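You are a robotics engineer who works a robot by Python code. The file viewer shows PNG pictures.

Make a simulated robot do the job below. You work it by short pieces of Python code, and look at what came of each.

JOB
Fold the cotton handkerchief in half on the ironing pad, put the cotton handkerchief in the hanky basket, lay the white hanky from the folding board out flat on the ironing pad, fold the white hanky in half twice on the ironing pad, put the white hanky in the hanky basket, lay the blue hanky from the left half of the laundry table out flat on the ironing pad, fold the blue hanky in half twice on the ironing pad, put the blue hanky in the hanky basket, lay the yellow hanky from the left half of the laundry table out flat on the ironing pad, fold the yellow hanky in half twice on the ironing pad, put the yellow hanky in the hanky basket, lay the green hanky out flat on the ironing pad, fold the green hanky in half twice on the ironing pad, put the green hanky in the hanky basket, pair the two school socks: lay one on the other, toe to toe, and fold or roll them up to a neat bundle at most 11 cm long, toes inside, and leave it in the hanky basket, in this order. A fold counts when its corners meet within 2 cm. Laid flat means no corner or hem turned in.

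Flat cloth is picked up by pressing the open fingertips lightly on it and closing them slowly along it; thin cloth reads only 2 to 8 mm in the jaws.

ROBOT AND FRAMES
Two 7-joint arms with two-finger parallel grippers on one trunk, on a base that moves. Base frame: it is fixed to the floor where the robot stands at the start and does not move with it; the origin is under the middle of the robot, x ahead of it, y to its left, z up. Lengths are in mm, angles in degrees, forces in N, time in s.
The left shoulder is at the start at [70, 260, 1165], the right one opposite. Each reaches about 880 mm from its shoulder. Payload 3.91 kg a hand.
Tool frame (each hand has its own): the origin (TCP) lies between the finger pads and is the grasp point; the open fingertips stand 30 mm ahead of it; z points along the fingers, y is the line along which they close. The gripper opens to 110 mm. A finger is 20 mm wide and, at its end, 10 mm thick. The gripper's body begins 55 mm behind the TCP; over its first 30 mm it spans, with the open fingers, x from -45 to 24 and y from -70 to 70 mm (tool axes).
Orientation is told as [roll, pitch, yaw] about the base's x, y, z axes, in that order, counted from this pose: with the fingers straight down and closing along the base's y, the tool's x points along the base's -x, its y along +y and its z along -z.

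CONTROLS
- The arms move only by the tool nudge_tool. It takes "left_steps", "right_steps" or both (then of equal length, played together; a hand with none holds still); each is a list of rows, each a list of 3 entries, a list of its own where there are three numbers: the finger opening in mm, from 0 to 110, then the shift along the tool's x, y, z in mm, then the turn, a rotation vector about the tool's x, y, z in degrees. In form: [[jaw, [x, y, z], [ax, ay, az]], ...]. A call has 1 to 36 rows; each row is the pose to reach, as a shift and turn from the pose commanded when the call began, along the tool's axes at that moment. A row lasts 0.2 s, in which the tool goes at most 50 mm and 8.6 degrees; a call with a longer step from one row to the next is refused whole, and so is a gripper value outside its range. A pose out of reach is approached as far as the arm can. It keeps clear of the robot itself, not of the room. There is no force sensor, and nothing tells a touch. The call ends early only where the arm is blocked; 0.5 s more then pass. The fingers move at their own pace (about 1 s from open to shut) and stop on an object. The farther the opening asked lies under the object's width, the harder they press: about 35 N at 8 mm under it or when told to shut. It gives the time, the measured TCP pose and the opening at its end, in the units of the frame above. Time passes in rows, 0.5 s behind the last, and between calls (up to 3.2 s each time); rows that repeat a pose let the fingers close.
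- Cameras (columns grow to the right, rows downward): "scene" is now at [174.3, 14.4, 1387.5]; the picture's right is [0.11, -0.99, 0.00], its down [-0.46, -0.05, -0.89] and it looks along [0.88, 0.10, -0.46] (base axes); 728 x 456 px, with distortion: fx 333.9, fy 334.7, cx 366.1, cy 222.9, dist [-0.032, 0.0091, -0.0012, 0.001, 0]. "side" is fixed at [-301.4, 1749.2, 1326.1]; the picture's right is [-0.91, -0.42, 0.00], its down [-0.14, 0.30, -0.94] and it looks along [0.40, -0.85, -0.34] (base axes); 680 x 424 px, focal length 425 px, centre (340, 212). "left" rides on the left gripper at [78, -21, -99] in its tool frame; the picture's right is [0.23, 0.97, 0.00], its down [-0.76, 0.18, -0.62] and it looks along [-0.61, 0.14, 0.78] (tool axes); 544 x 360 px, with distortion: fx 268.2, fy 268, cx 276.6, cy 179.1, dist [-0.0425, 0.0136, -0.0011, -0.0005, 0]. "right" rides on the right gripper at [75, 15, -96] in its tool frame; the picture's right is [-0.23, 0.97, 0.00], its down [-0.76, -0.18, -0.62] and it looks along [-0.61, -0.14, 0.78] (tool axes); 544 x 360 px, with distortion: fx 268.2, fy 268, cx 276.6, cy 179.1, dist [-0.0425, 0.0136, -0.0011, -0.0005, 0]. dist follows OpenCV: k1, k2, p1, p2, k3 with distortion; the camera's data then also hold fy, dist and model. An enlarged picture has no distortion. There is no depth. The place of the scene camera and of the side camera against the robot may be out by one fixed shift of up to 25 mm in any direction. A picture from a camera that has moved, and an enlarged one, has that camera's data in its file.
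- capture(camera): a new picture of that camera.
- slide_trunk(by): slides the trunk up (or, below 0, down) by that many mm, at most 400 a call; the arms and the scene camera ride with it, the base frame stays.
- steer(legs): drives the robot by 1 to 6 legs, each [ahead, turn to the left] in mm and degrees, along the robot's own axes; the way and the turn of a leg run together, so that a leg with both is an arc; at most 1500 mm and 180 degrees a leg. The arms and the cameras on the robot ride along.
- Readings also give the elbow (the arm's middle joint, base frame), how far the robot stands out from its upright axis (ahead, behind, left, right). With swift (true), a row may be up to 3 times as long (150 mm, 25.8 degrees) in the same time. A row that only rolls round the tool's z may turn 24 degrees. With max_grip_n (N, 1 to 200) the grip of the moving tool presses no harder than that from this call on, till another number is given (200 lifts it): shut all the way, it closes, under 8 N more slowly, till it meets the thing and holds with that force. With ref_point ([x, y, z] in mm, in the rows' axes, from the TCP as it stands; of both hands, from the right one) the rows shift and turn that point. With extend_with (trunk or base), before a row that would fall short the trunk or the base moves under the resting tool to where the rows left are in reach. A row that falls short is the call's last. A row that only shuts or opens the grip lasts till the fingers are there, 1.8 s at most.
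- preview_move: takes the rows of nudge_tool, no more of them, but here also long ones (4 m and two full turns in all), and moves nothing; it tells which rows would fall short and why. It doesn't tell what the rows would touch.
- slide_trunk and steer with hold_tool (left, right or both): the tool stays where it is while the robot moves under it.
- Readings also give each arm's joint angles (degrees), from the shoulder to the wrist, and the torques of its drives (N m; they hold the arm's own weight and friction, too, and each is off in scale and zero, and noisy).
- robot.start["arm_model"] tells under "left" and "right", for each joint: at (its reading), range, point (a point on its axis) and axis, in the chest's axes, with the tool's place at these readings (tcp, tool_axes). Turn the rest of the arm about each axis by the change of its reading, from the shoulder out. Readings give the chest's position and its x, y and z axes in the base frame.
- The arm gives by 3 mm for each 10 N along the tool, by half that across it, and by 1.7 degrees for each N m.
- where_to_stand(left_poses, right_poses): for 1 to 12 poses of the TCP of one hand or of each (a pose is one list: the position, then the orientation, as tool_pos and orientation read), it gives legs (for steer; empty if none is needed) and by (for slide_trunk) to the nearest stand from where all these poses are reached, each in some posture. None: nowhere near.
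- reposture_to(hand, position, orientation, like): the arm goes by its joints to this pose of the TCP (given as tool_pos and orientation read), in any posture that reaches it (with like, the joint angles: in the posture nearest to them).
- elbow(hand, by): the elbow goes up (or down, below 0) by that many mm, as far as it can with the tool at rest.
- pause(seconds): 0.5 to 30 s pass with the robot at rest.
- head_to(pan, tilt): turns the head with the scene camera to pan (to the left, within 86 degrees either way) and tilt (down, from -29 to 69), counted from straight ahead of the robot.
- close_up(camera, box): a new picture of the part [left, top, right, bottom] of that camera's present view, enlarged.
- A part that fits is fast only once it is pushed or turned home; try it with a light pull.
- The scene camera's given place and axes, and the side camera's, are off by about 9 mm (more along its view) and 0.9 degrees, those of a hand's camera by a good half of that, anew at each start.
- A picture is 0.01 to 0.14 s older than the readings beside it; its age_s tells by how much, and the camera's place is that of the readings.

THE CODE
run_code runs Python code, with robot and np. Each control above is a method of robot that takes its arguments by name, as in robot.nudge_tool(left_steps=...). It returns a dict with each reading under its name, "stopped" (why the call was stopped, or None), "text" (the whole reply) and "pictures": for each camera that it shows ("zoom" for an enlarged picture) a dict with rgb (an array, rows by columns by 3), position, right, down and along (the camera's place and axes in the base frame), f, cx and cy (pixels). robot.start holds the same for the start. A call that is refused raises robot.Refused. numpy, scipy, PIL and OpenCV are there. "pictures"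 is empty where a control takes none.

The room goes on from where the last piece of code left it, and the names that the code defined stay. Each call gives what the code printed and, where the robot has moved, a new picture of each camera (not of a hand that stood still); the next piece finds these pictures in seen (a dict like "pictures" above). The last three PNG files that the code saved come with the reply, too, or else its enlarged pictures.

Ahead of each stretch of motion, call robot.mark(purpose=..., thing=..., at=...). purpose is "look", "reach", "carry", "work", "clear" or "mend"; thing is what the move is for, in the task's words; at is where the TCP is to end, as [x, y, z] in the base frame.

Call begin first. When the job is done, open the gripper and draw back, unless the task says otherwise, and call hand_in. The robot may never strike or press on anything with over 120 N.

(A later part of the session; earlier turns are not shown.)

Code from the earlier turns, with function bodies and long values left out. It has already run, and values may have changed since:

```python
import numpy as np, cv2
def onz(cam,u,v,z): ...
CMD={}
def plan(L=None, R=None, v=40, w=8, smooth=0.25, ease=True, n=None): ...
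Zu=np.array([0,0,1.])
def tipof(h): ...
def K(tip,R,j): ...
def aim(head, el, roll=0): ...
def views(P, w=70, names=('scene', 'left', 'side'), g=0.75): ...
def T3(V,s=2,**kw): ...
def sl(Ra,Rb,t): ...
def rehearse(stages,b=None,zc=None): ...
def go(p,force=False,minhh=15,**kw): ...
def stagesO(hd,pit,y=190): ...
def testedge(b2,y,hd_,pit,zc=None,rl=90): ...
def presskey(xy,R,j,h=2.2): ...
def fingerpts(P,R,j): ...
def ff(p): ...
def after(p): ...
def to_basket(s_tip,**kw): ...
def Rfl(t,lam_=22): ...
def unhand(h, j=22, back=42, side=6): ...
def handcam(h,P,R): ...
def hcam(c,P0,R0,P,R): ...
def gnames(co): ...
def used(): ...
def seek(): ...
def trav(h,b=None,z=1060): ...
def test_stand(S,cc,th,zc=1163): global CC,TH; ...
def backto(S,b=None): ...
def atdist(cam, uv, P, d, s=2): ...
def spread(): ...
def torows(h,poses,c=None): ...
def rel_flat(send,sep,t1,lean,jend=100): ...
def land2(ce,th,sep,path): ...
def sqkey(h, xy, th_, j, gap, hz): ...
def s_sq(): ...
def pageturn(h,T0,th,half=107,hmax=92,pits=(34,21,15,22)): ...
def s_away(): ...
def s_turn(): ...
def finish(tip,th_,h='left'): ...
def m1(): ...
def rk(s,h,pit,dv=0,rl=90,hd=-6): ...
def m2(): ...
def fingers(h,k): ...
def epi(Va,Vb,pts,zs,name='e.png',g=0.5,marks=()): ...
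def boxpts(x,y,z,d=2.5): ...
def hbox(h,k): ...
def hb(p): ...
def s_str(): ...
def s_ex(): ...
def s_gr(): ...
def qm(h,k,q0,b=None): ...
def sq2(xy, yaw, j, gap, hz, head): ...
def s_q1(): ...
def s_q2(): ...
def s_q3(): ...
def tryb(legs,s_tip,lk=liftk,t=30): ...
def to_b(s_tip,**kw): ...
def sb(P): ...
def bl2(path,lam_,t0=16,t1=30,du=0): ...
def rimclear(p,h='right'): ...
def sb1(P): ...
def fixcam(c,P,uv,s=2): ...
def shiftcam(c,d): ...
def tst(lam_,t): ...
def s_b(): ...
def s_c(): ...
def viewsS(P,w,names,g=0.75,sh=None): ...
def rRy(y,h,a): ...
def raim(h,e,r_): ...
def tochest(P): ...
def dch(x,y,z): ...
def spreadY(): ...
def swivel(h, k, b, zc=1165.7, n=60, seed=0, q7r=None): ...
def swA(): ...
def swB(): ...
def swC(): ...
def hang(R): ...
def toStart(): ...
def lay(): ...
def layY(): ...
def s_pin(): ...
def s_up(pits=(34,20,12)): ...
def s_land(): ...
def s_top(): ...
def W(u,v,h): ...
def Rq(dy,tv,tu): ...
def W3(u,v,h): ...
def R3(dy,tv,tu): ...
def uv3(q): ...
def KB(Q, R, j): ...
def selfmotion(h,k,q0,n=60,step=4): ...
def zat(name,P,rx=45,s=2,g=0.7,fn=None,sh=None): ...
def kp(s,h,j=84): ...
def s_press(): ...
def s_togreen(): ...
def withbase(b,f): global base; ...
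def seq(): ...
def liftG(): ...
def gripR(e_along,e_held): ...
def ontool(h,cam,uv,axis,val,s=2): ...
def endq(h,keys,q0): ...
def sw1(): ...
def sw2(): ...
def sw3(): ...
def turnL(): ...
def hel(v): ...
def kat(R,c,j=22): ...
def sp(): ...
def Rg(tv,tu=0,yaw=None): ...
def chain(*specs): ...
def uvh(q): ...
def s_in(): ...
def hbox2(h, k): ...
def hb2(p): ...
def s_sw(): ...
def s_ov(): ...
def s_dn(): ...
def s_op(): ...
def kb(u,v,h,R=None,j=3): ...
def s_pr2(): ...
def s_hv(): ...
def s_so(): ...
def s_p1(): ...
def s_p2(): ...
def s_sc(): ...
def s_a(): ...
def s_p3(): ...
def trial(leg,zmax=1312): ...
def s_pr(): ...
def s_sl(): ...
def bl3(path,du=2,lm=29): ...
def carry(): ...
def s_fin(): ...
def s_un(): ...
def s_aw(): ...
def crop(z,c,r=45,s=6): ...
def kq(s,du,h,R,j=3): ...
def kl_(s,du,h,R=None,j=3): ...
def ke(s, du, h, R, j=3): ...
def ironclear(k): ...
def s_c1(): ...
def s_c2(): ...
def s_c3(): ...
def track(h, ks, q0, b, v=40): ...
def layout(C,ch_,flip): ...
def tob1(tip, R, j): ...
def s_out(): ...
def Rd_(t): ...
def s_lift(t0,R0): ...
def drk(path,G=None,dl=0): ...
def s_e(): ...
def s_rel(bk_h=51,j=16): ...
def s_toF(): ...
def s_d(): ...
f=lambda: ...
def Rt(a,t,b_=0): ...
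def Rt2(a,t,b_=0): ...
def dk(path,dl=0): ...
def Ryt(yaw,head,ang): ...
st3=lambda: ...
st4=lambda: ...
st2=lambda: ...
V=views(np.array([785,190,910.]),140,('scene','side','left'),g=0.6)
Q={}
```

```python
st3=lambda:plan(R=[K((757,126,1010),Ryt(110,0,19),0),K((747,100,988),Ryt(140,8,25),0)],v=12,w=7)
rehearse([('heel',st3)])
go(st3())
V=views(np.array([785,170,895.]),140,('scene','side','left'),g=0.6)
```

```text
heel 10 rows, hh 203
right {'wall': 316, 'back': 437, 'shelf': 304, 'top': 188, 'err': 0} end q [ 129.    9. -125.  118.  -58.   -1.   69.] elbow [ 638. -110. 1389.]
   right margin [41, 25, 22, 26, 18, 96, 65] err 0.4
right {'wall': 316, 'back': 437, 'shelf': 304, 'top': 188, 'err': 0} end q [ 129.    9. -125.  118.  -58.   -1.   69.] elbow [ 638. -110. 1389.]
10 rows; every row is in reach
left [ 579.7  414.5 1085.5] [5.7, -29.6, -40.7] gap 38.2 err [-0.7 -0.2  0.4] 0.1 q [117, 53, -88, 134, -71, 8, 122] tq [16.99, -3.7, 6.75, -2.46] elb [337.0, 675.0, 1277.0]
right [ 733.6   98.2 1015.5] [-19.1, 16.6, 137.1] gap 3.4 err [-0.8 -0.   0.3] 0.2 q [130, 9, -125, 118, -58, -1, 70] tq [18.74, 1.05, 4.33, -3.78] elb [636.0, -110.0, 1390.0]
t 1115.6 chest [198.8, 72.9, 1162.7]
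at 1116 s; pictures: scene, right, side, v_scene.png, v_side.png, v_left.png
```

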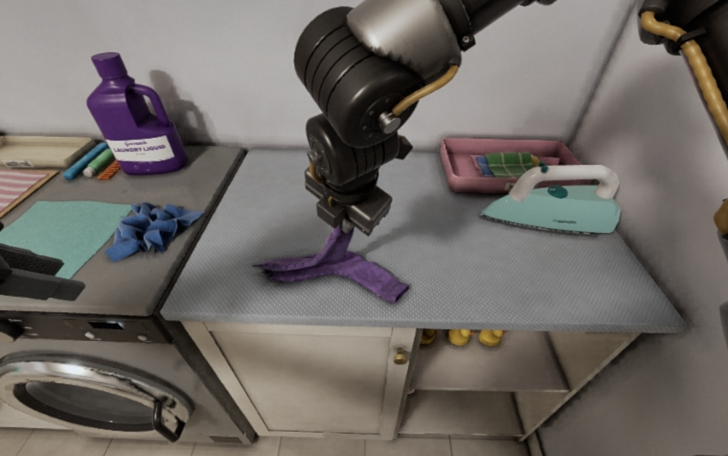

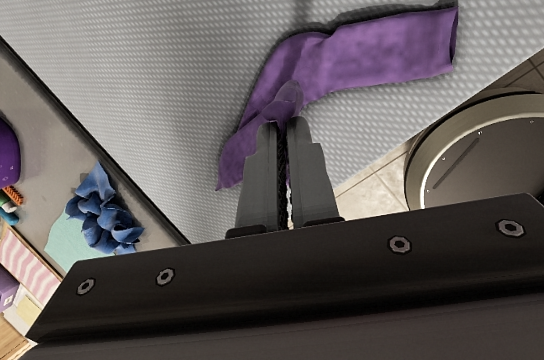

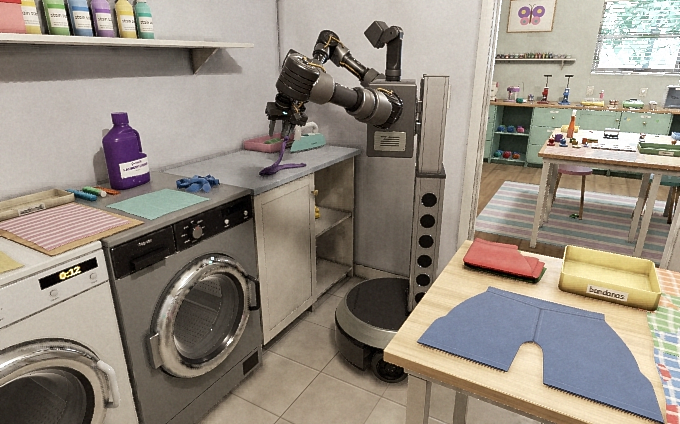

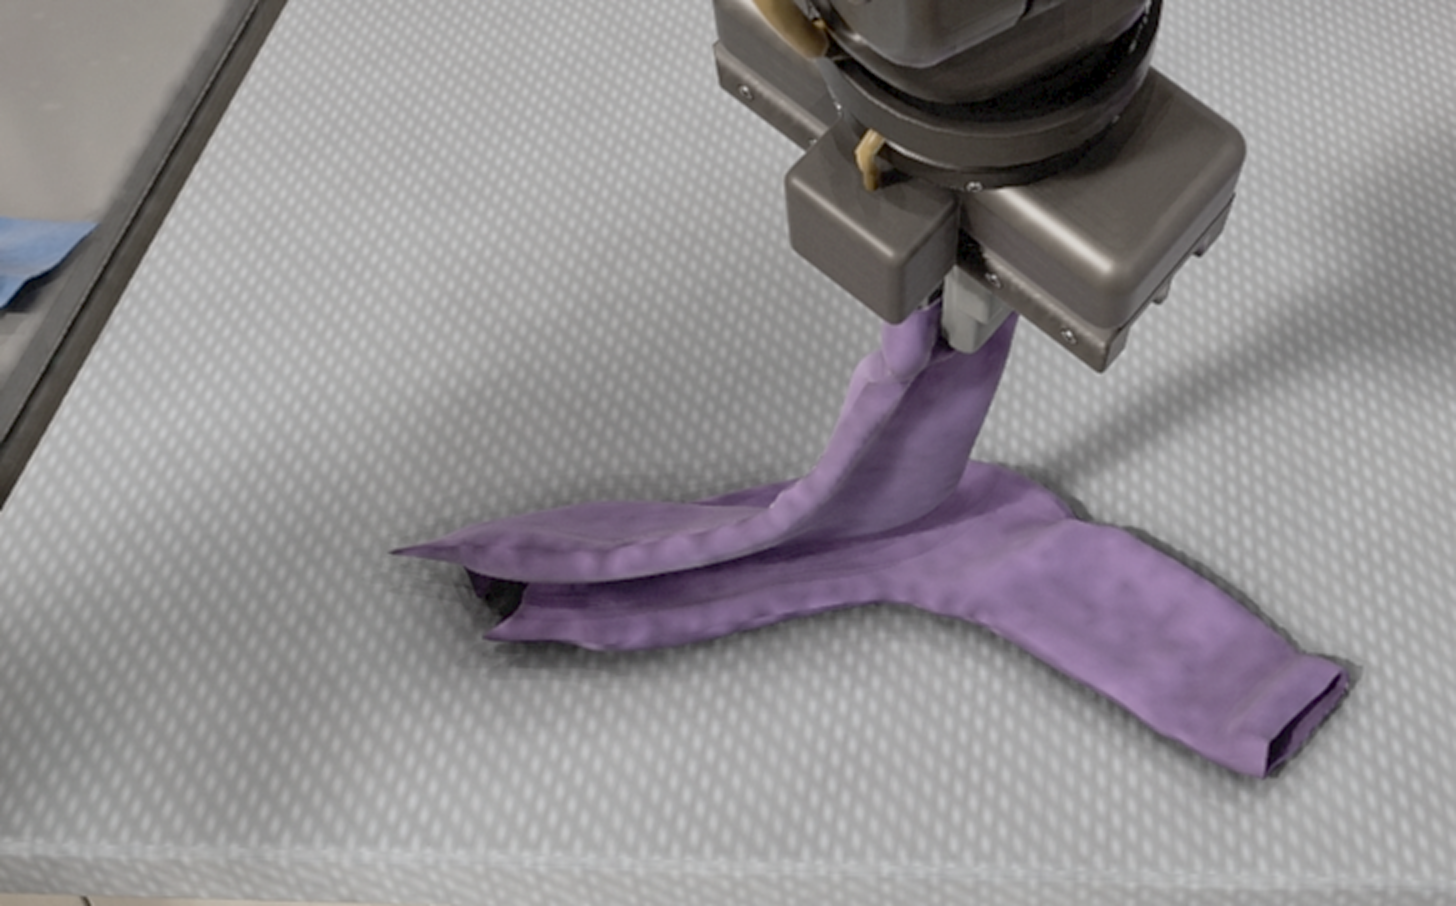

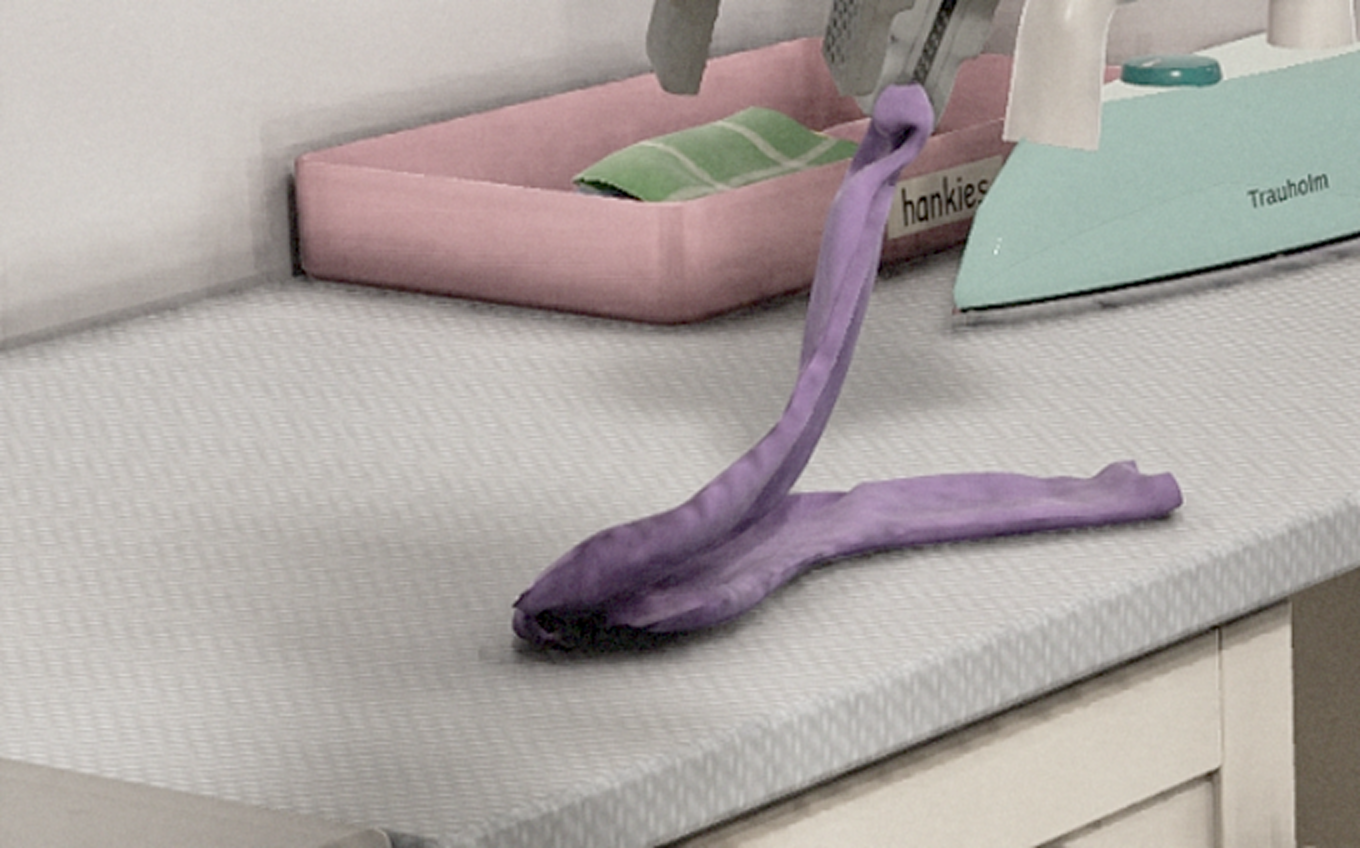

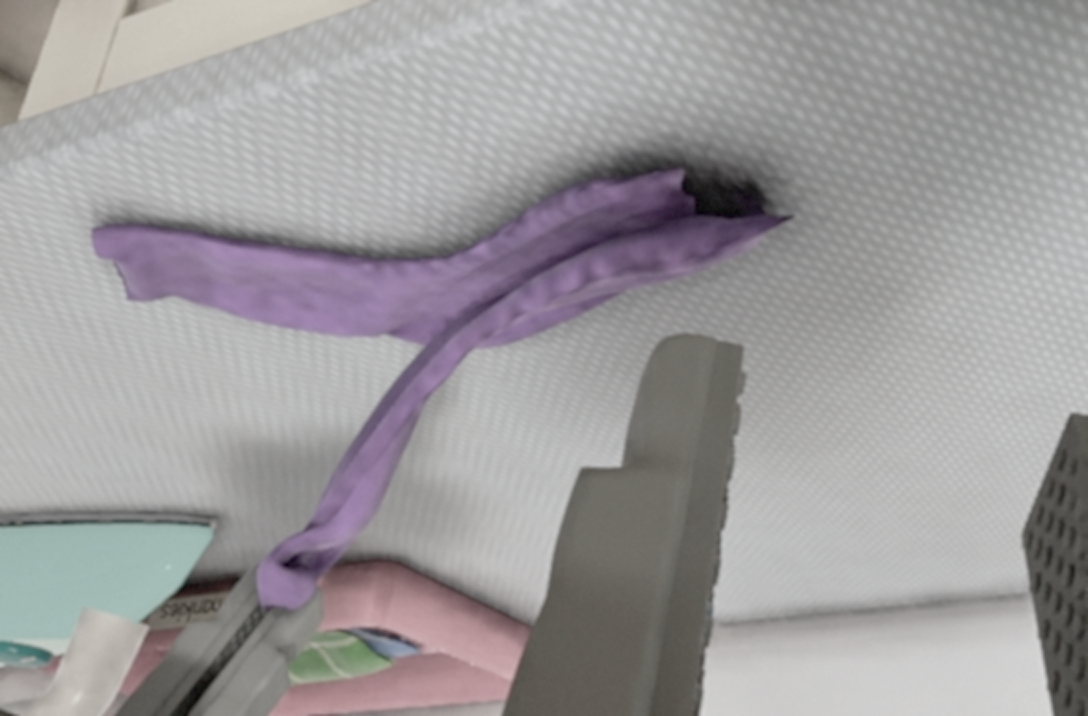

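```python
Q={}
for nm,kw in[('near horn tip',dict(scene=(388,553),side=(513,606),left=(793,216))),('far horn tip',dict(scene=(492,605),side=(556,646),left=(745,183))),('toe top',dict(scene=(590,550),side=(610,535),left=(600,250))),('instep',dict(scene=(812,478),side=(785,415),left=(440,360))),('heel',dict(scene=(955,495),side=(795,490))),('N near horn',dict(scene=(484,639),side=(652,622),left=(684,170))),('N cuff near',dict(scene=(1268,741),side=(1172,476),left=(97,235)))]:
    q,e=T3(V,**kw);Q[nm]=q;print(nm,q.round(0),e)
Z=views(np.array([785,255,855.]),45,('scene','side','left'),g=0.5)
```

```text
near horn tip [778. 280. 864.] [0.9, 1.3, 1.7]
far horn tip [779. 254. 841.] [4.2, 3.1, 1.3]
toe top [772. 214. 870.] [2.3, 12.2, 12.7]
instep [763. 143. 900.] [5.1, 4.3, 6.1]
heel [792. 103. 861.] [2.7, 2.7]
N near horn [750. 248. 854.] [0.0, 1.3, 1.4]
N cuff near [696.  14. 854.] [3.6, 0.9, 4.0]
at 1116 s; pictures: v_scene.png, v_side.png, v_left.png
```

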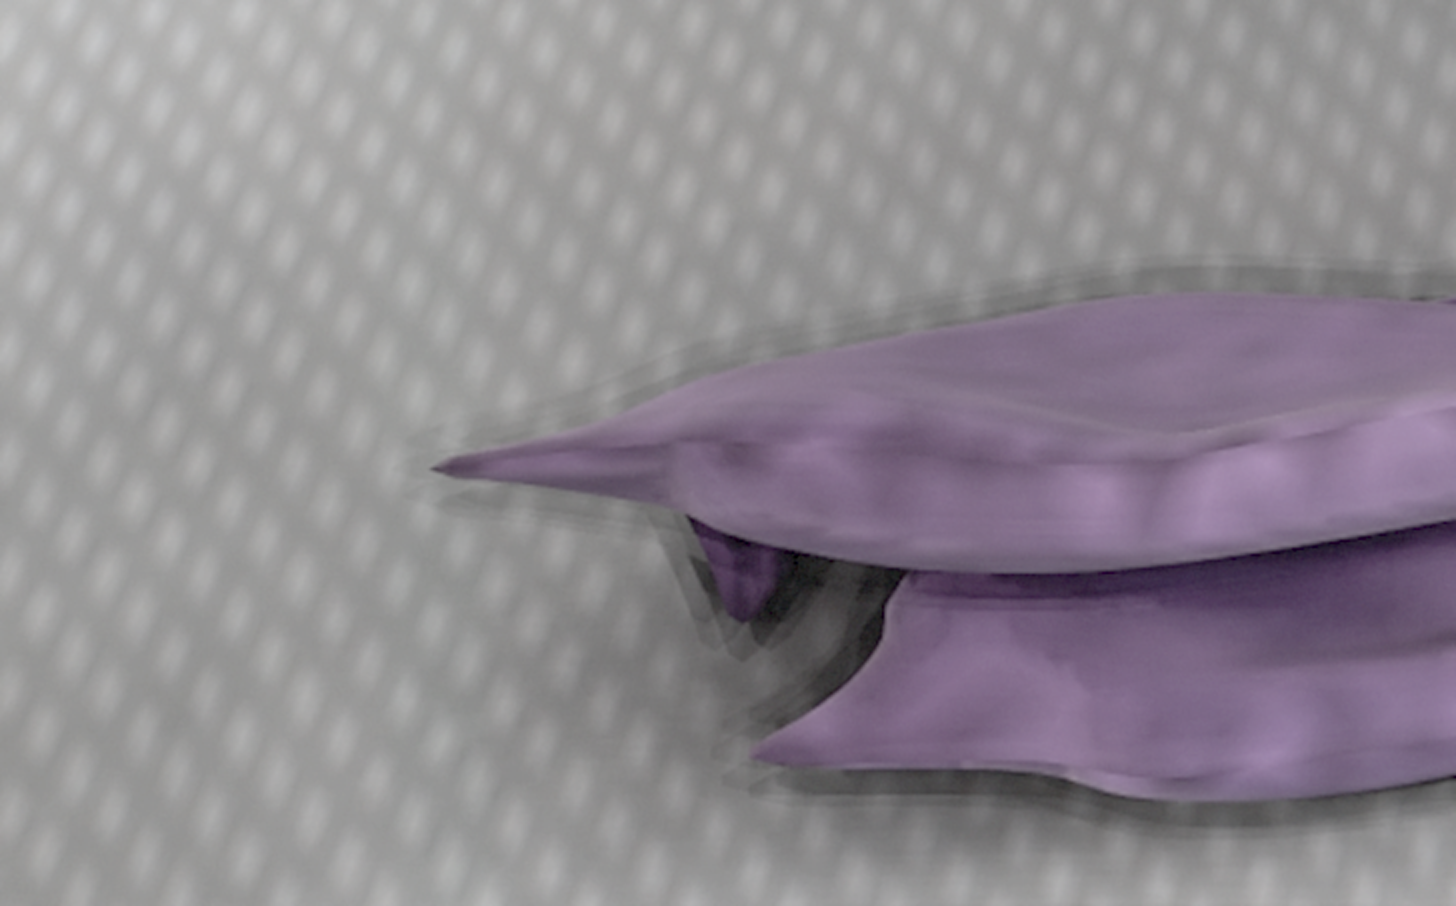

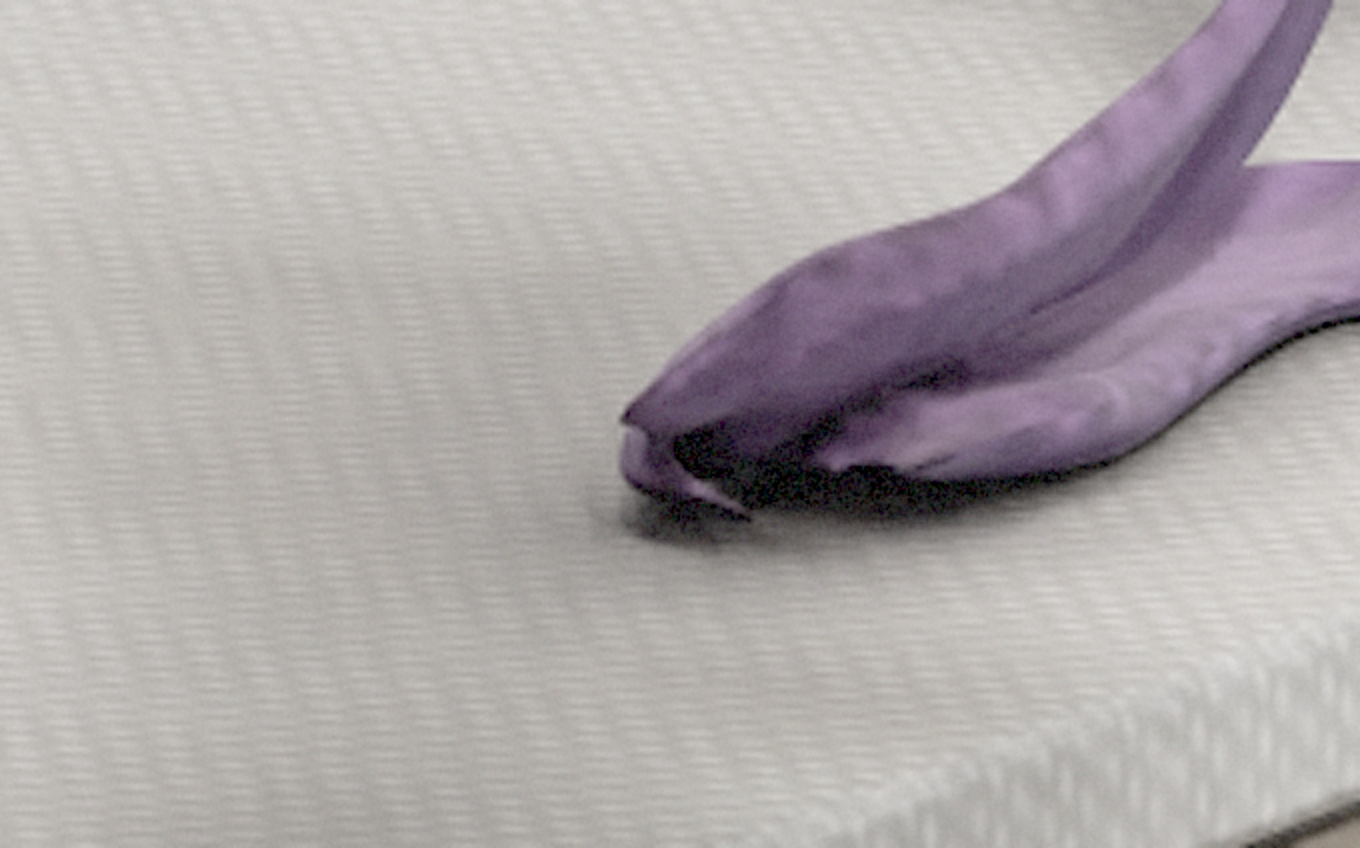

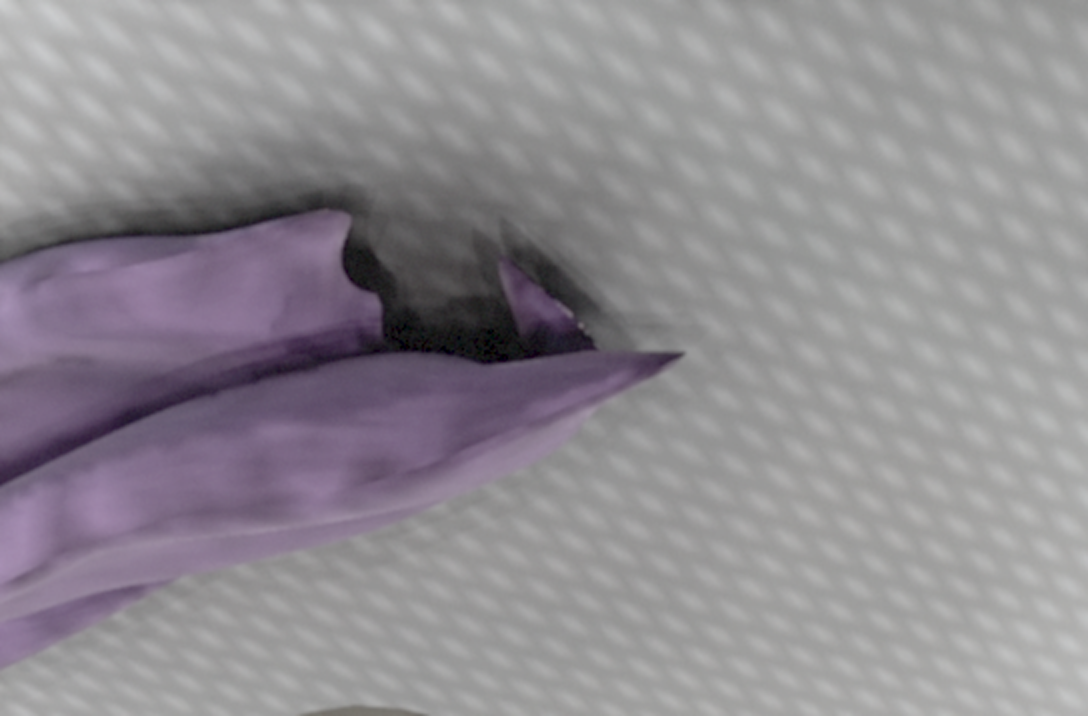

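```python
st3=lambda:plan(R=[K((786,72,988),Ryt(152,12,27),0)],v=9,w=7)
go(st3())
V=views(np.array([785,160,885.]),130,('scene','side','left'),g=0.6)
```

```text
right {'wall': 296, 'back': 423, 'shelf': 301, 'top': 184, 'err': 0} end q [ 129.   15. -129.  117.  -54.   -4.   49.] elbow [ 646. -151. 1382.]
7 rows; every row is in reach
left [ 579.6  414.3 1085.6] [5.7, -29.6, -40.8] gap 38.2 err [-0.8 -0.4  0.5] 0.1 q [117, 53, -88, 134, -71, 8, 122] tq [16.61, -4.71, 6.9, -2.2] elb [337.0, 675.0, 1277.0]
right [ 771.6   69.2 1015.9] [-18.1, 20.6, 148.5] gap 3.4 err [-1.1  0.   1.2] 0.3 q [127, 16, -126, 117, -58, -5, 49] tq [19.96, 0.08, 5.55, -3.66] elb [652.0, -156.0, 1373.0]
t 1117.7 chest [198.7, 72.7, 1162.9]
at 1118 s; pictures: scene, right, side, v_scene.png, v_side.png, v_left.png
```

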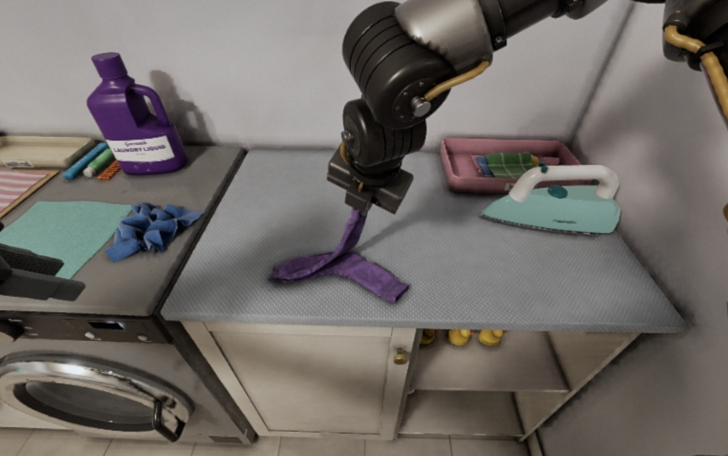

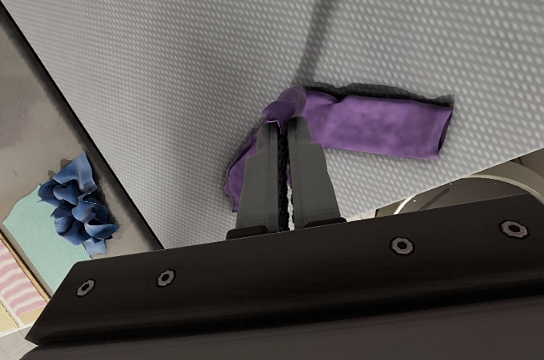

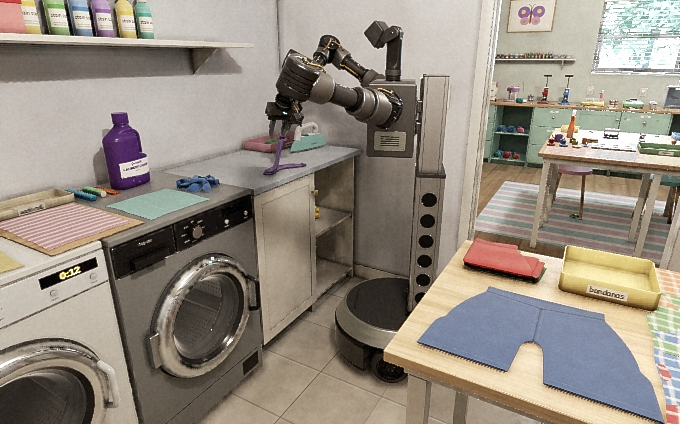

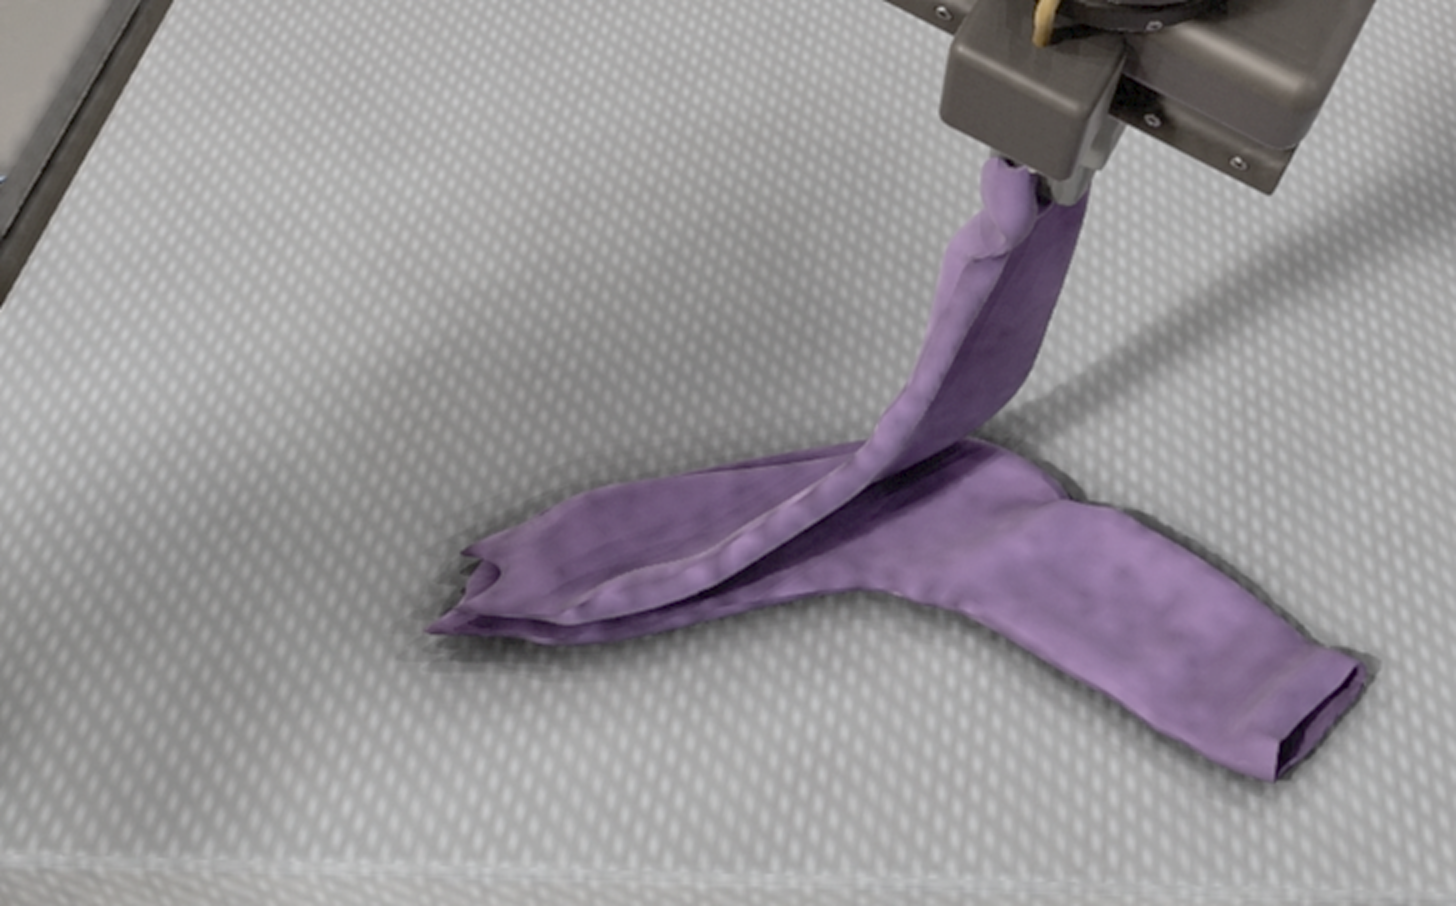

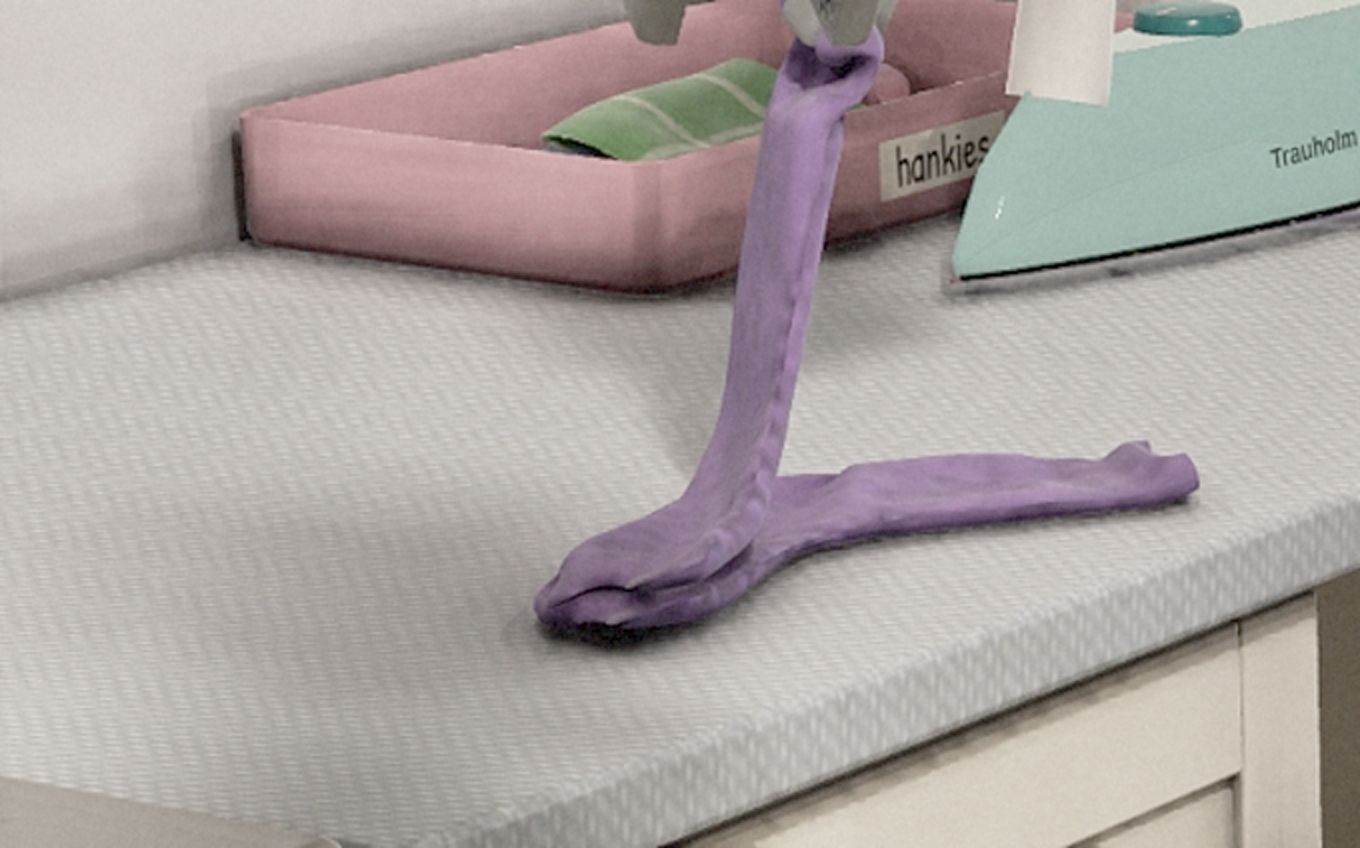

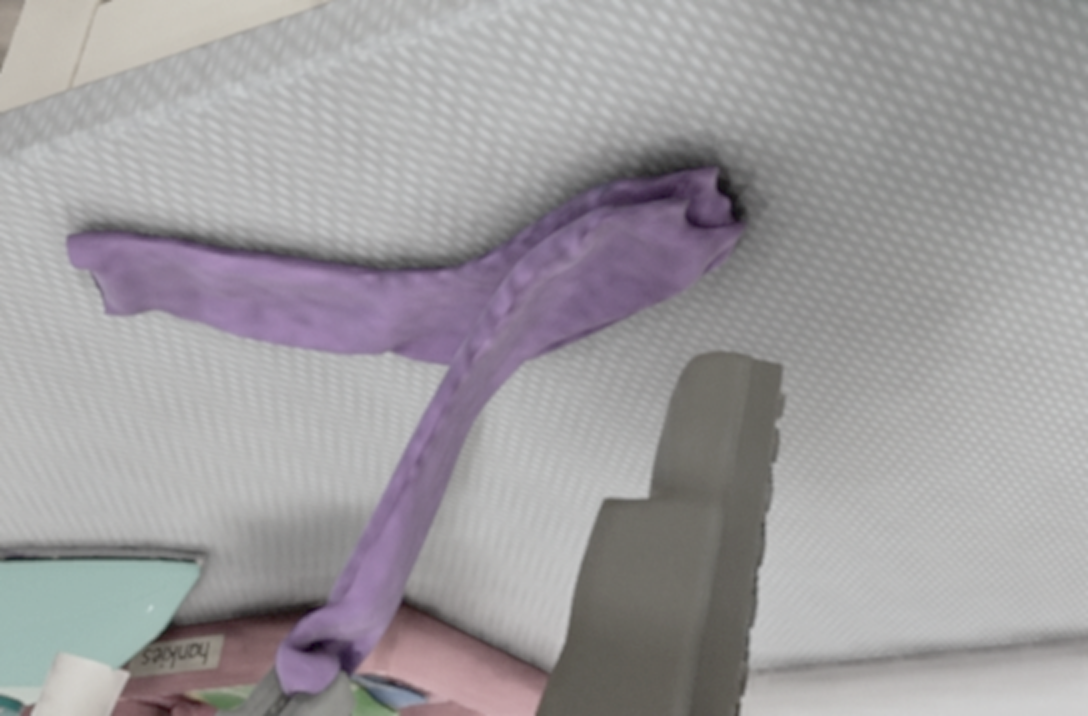

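```python
Ra=CMD['right'][1];Re2=aim(49,-48,90)
st4=lambda:plan(R=[K((786,74,964),sl(Ra,Re2,0.15),0),K((764,56,936),sl(Ra,Re2,0.45),0),K((745,39,902),sl(Ra,Re2,0.78),0),K((734,28,868),Re2,0)],v=16,w=6)
rehearse([('cuff',st4)])
go(st4())
V=views(np.array([770,125,860.]),135,('scene','side','left'),g=0.6)
```

```text
cuff 11 rows, hh 291
right {'wall': 124, 'back': 423, 'shelf': 286, 'top': 40, 'err': 0} end q [ 102.   47. -126.  133.  -27.  -40.   30.] elbow [ 671. -335. 1200.]
   right margin [44, 40, 19, 11, 27, 75, 120] err 0.4
right {'wall': 124, 'back': 423, 'shelf': 286, 'top': 40, 'err': 0} end q [ 102.   47. -126.  133.  -27.  -40.   30.] elbow [ 671. -335. 1200.]
11 rows; every row is in reach
left [ 579.6  414.2 1085.6] [5.7, -29.6, -40.7] gap 38.2 err [-0.8 -0.5  0.5] 0.1 q [116, 53, -88, 134, -71, 8, 122] tq [16.58, -4.09, 7.19, -2.1] elb [337.0, 676.0, 1278.0]
right [720.6  12.5 891.1] [-42.2, 0.0, 139.0] gap 3.4 err [-0.2 -0.4  0.8] 0.2 q [98, 49, -121, 133, -31, -40, 30] tq [16.35, -1.3, 6.57, 0.68] elb [668.0, -343.0, 1186.0]
t 1120.3 chest [198.8, 72.5, 1163.8]
at 1120 s; pictures: scene, right, side, v_scene.png, v_side.png, v_left.png
```

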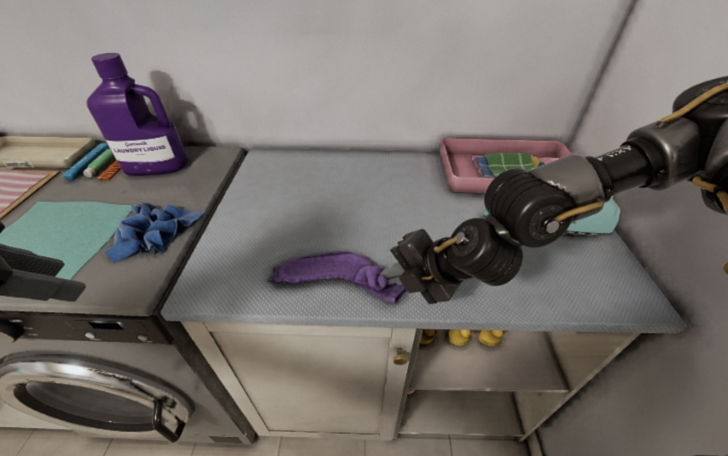

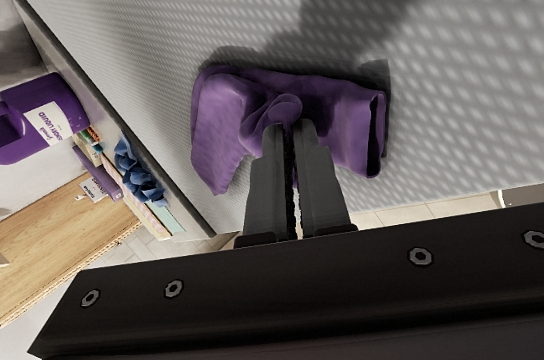

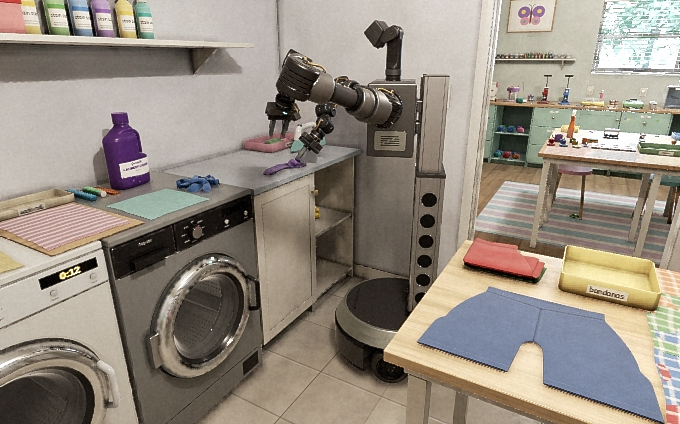

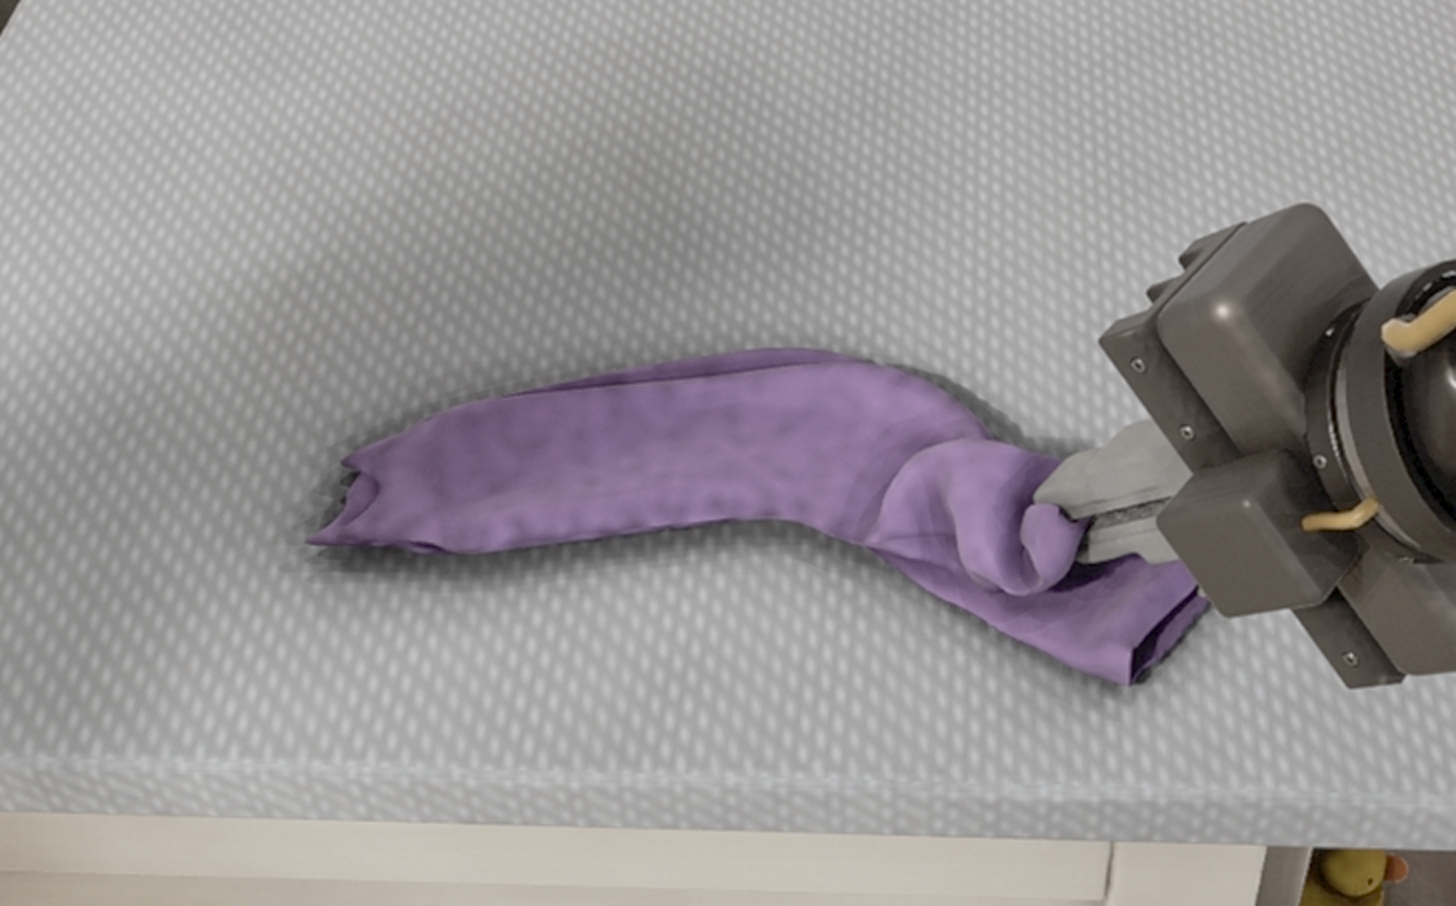

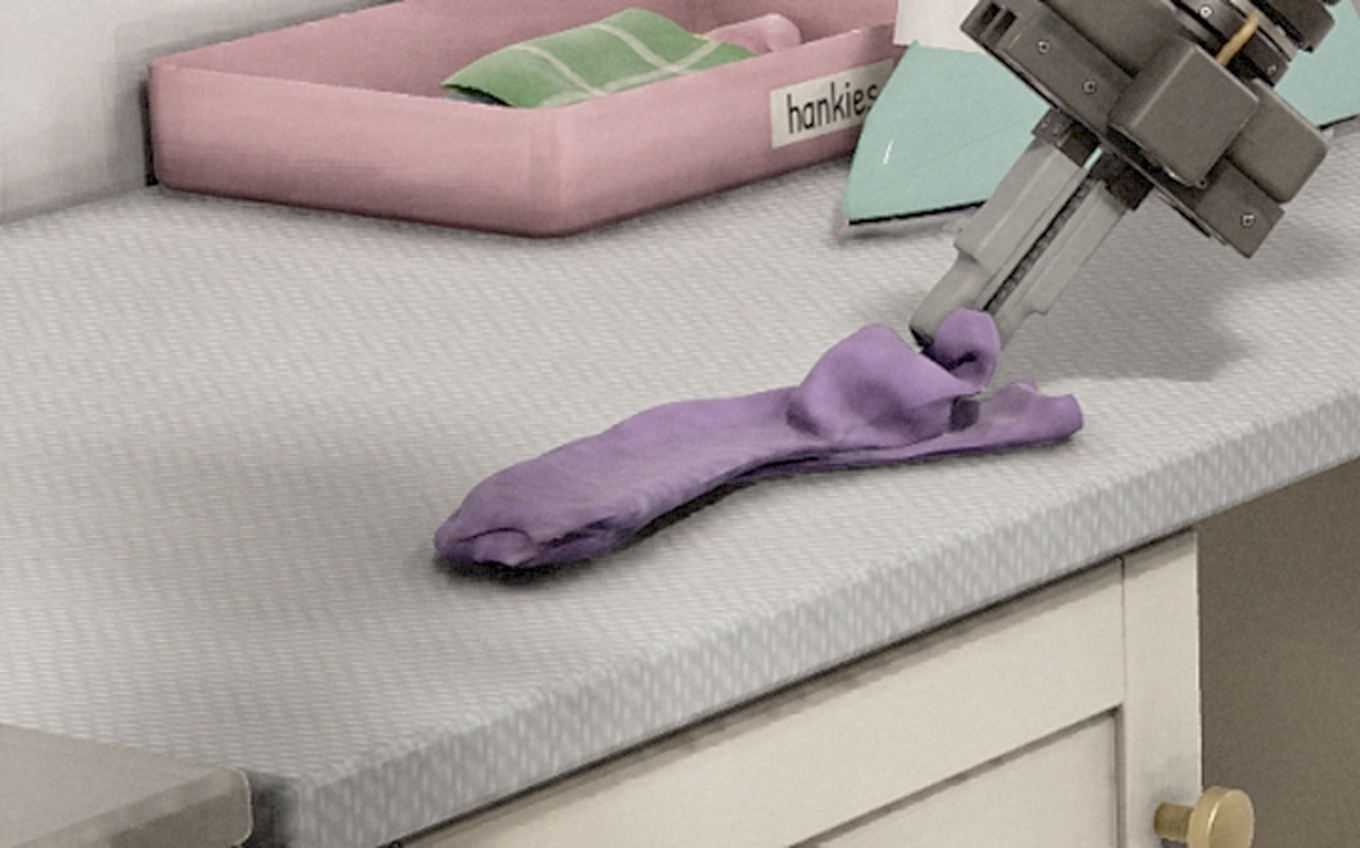

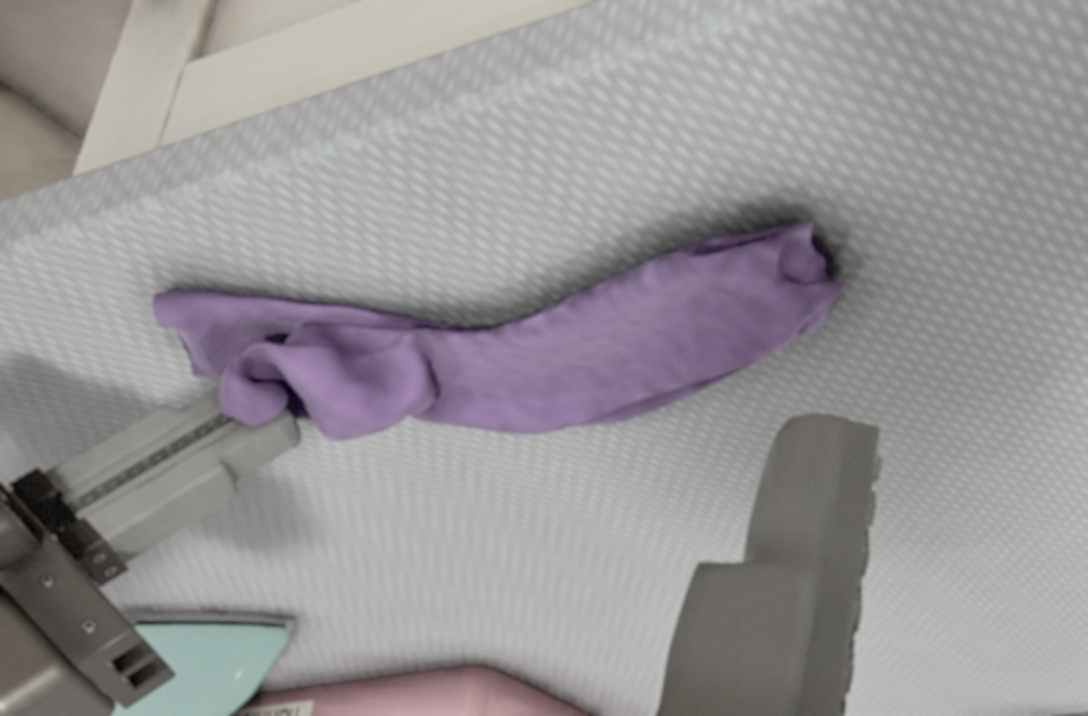

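```python
Re3=aim(48,-46,90)
st5=lambda:plan(R=[K((713,6,866),Re3,0)],v=9,w=6)
rehearse([('cuff',st5)])
go(st5())
V=views(np.array([760,100,860.]),125,('scene','side','left'),g=0.6)
```

```text
cuff 5 rows, hh 382
right {'wall': 84, 'back': 473, 'shelf': 394, 'top': 35, 'err': 0} end q [  95.   54. -121.  138.  -27.  -45.   24.] elbow [ 650. -373. 1169.]
   right margin [72, 72, 26, 6, 53, 70, 143] err 0.2
right {'wall': 84, 'back': 473, 'shelf': 394, 'top': 35, 'err': 0} end q [  95.   54. -121.  138.  -27.  -45.   24.] elbow [ 650. -373. 1169.]
5 rows; every row is in reach
left [ 579.7  414.4 1085.5] [5.7, -29.6, -40.7] gap 38.2 err [-0.7 -0.3  0.4] 0.1 q [116, 53, -88, 134, -71, 8, 122] tq [17.01, -3.8, 7.49, -2.34] elb [337.0, 676.0, 1278.0]
right [698.2  -9.2 888.8] [-43.9, 0.0, 138.1] gap 3.4 err [-0.9  0.3  1.2] 0.1 q [95, 54, -121, 138, -28, -45, 25] tq [14.77, -0.6, 6.02, 1.06] elb [650.0, -373.0, 1169.0]
t 1121.8 chest [198.8, 72.7, 1163.8]
at 1122 s; pictures: scene, right, side, v_scene.png, v_side.png, v_left.png
```

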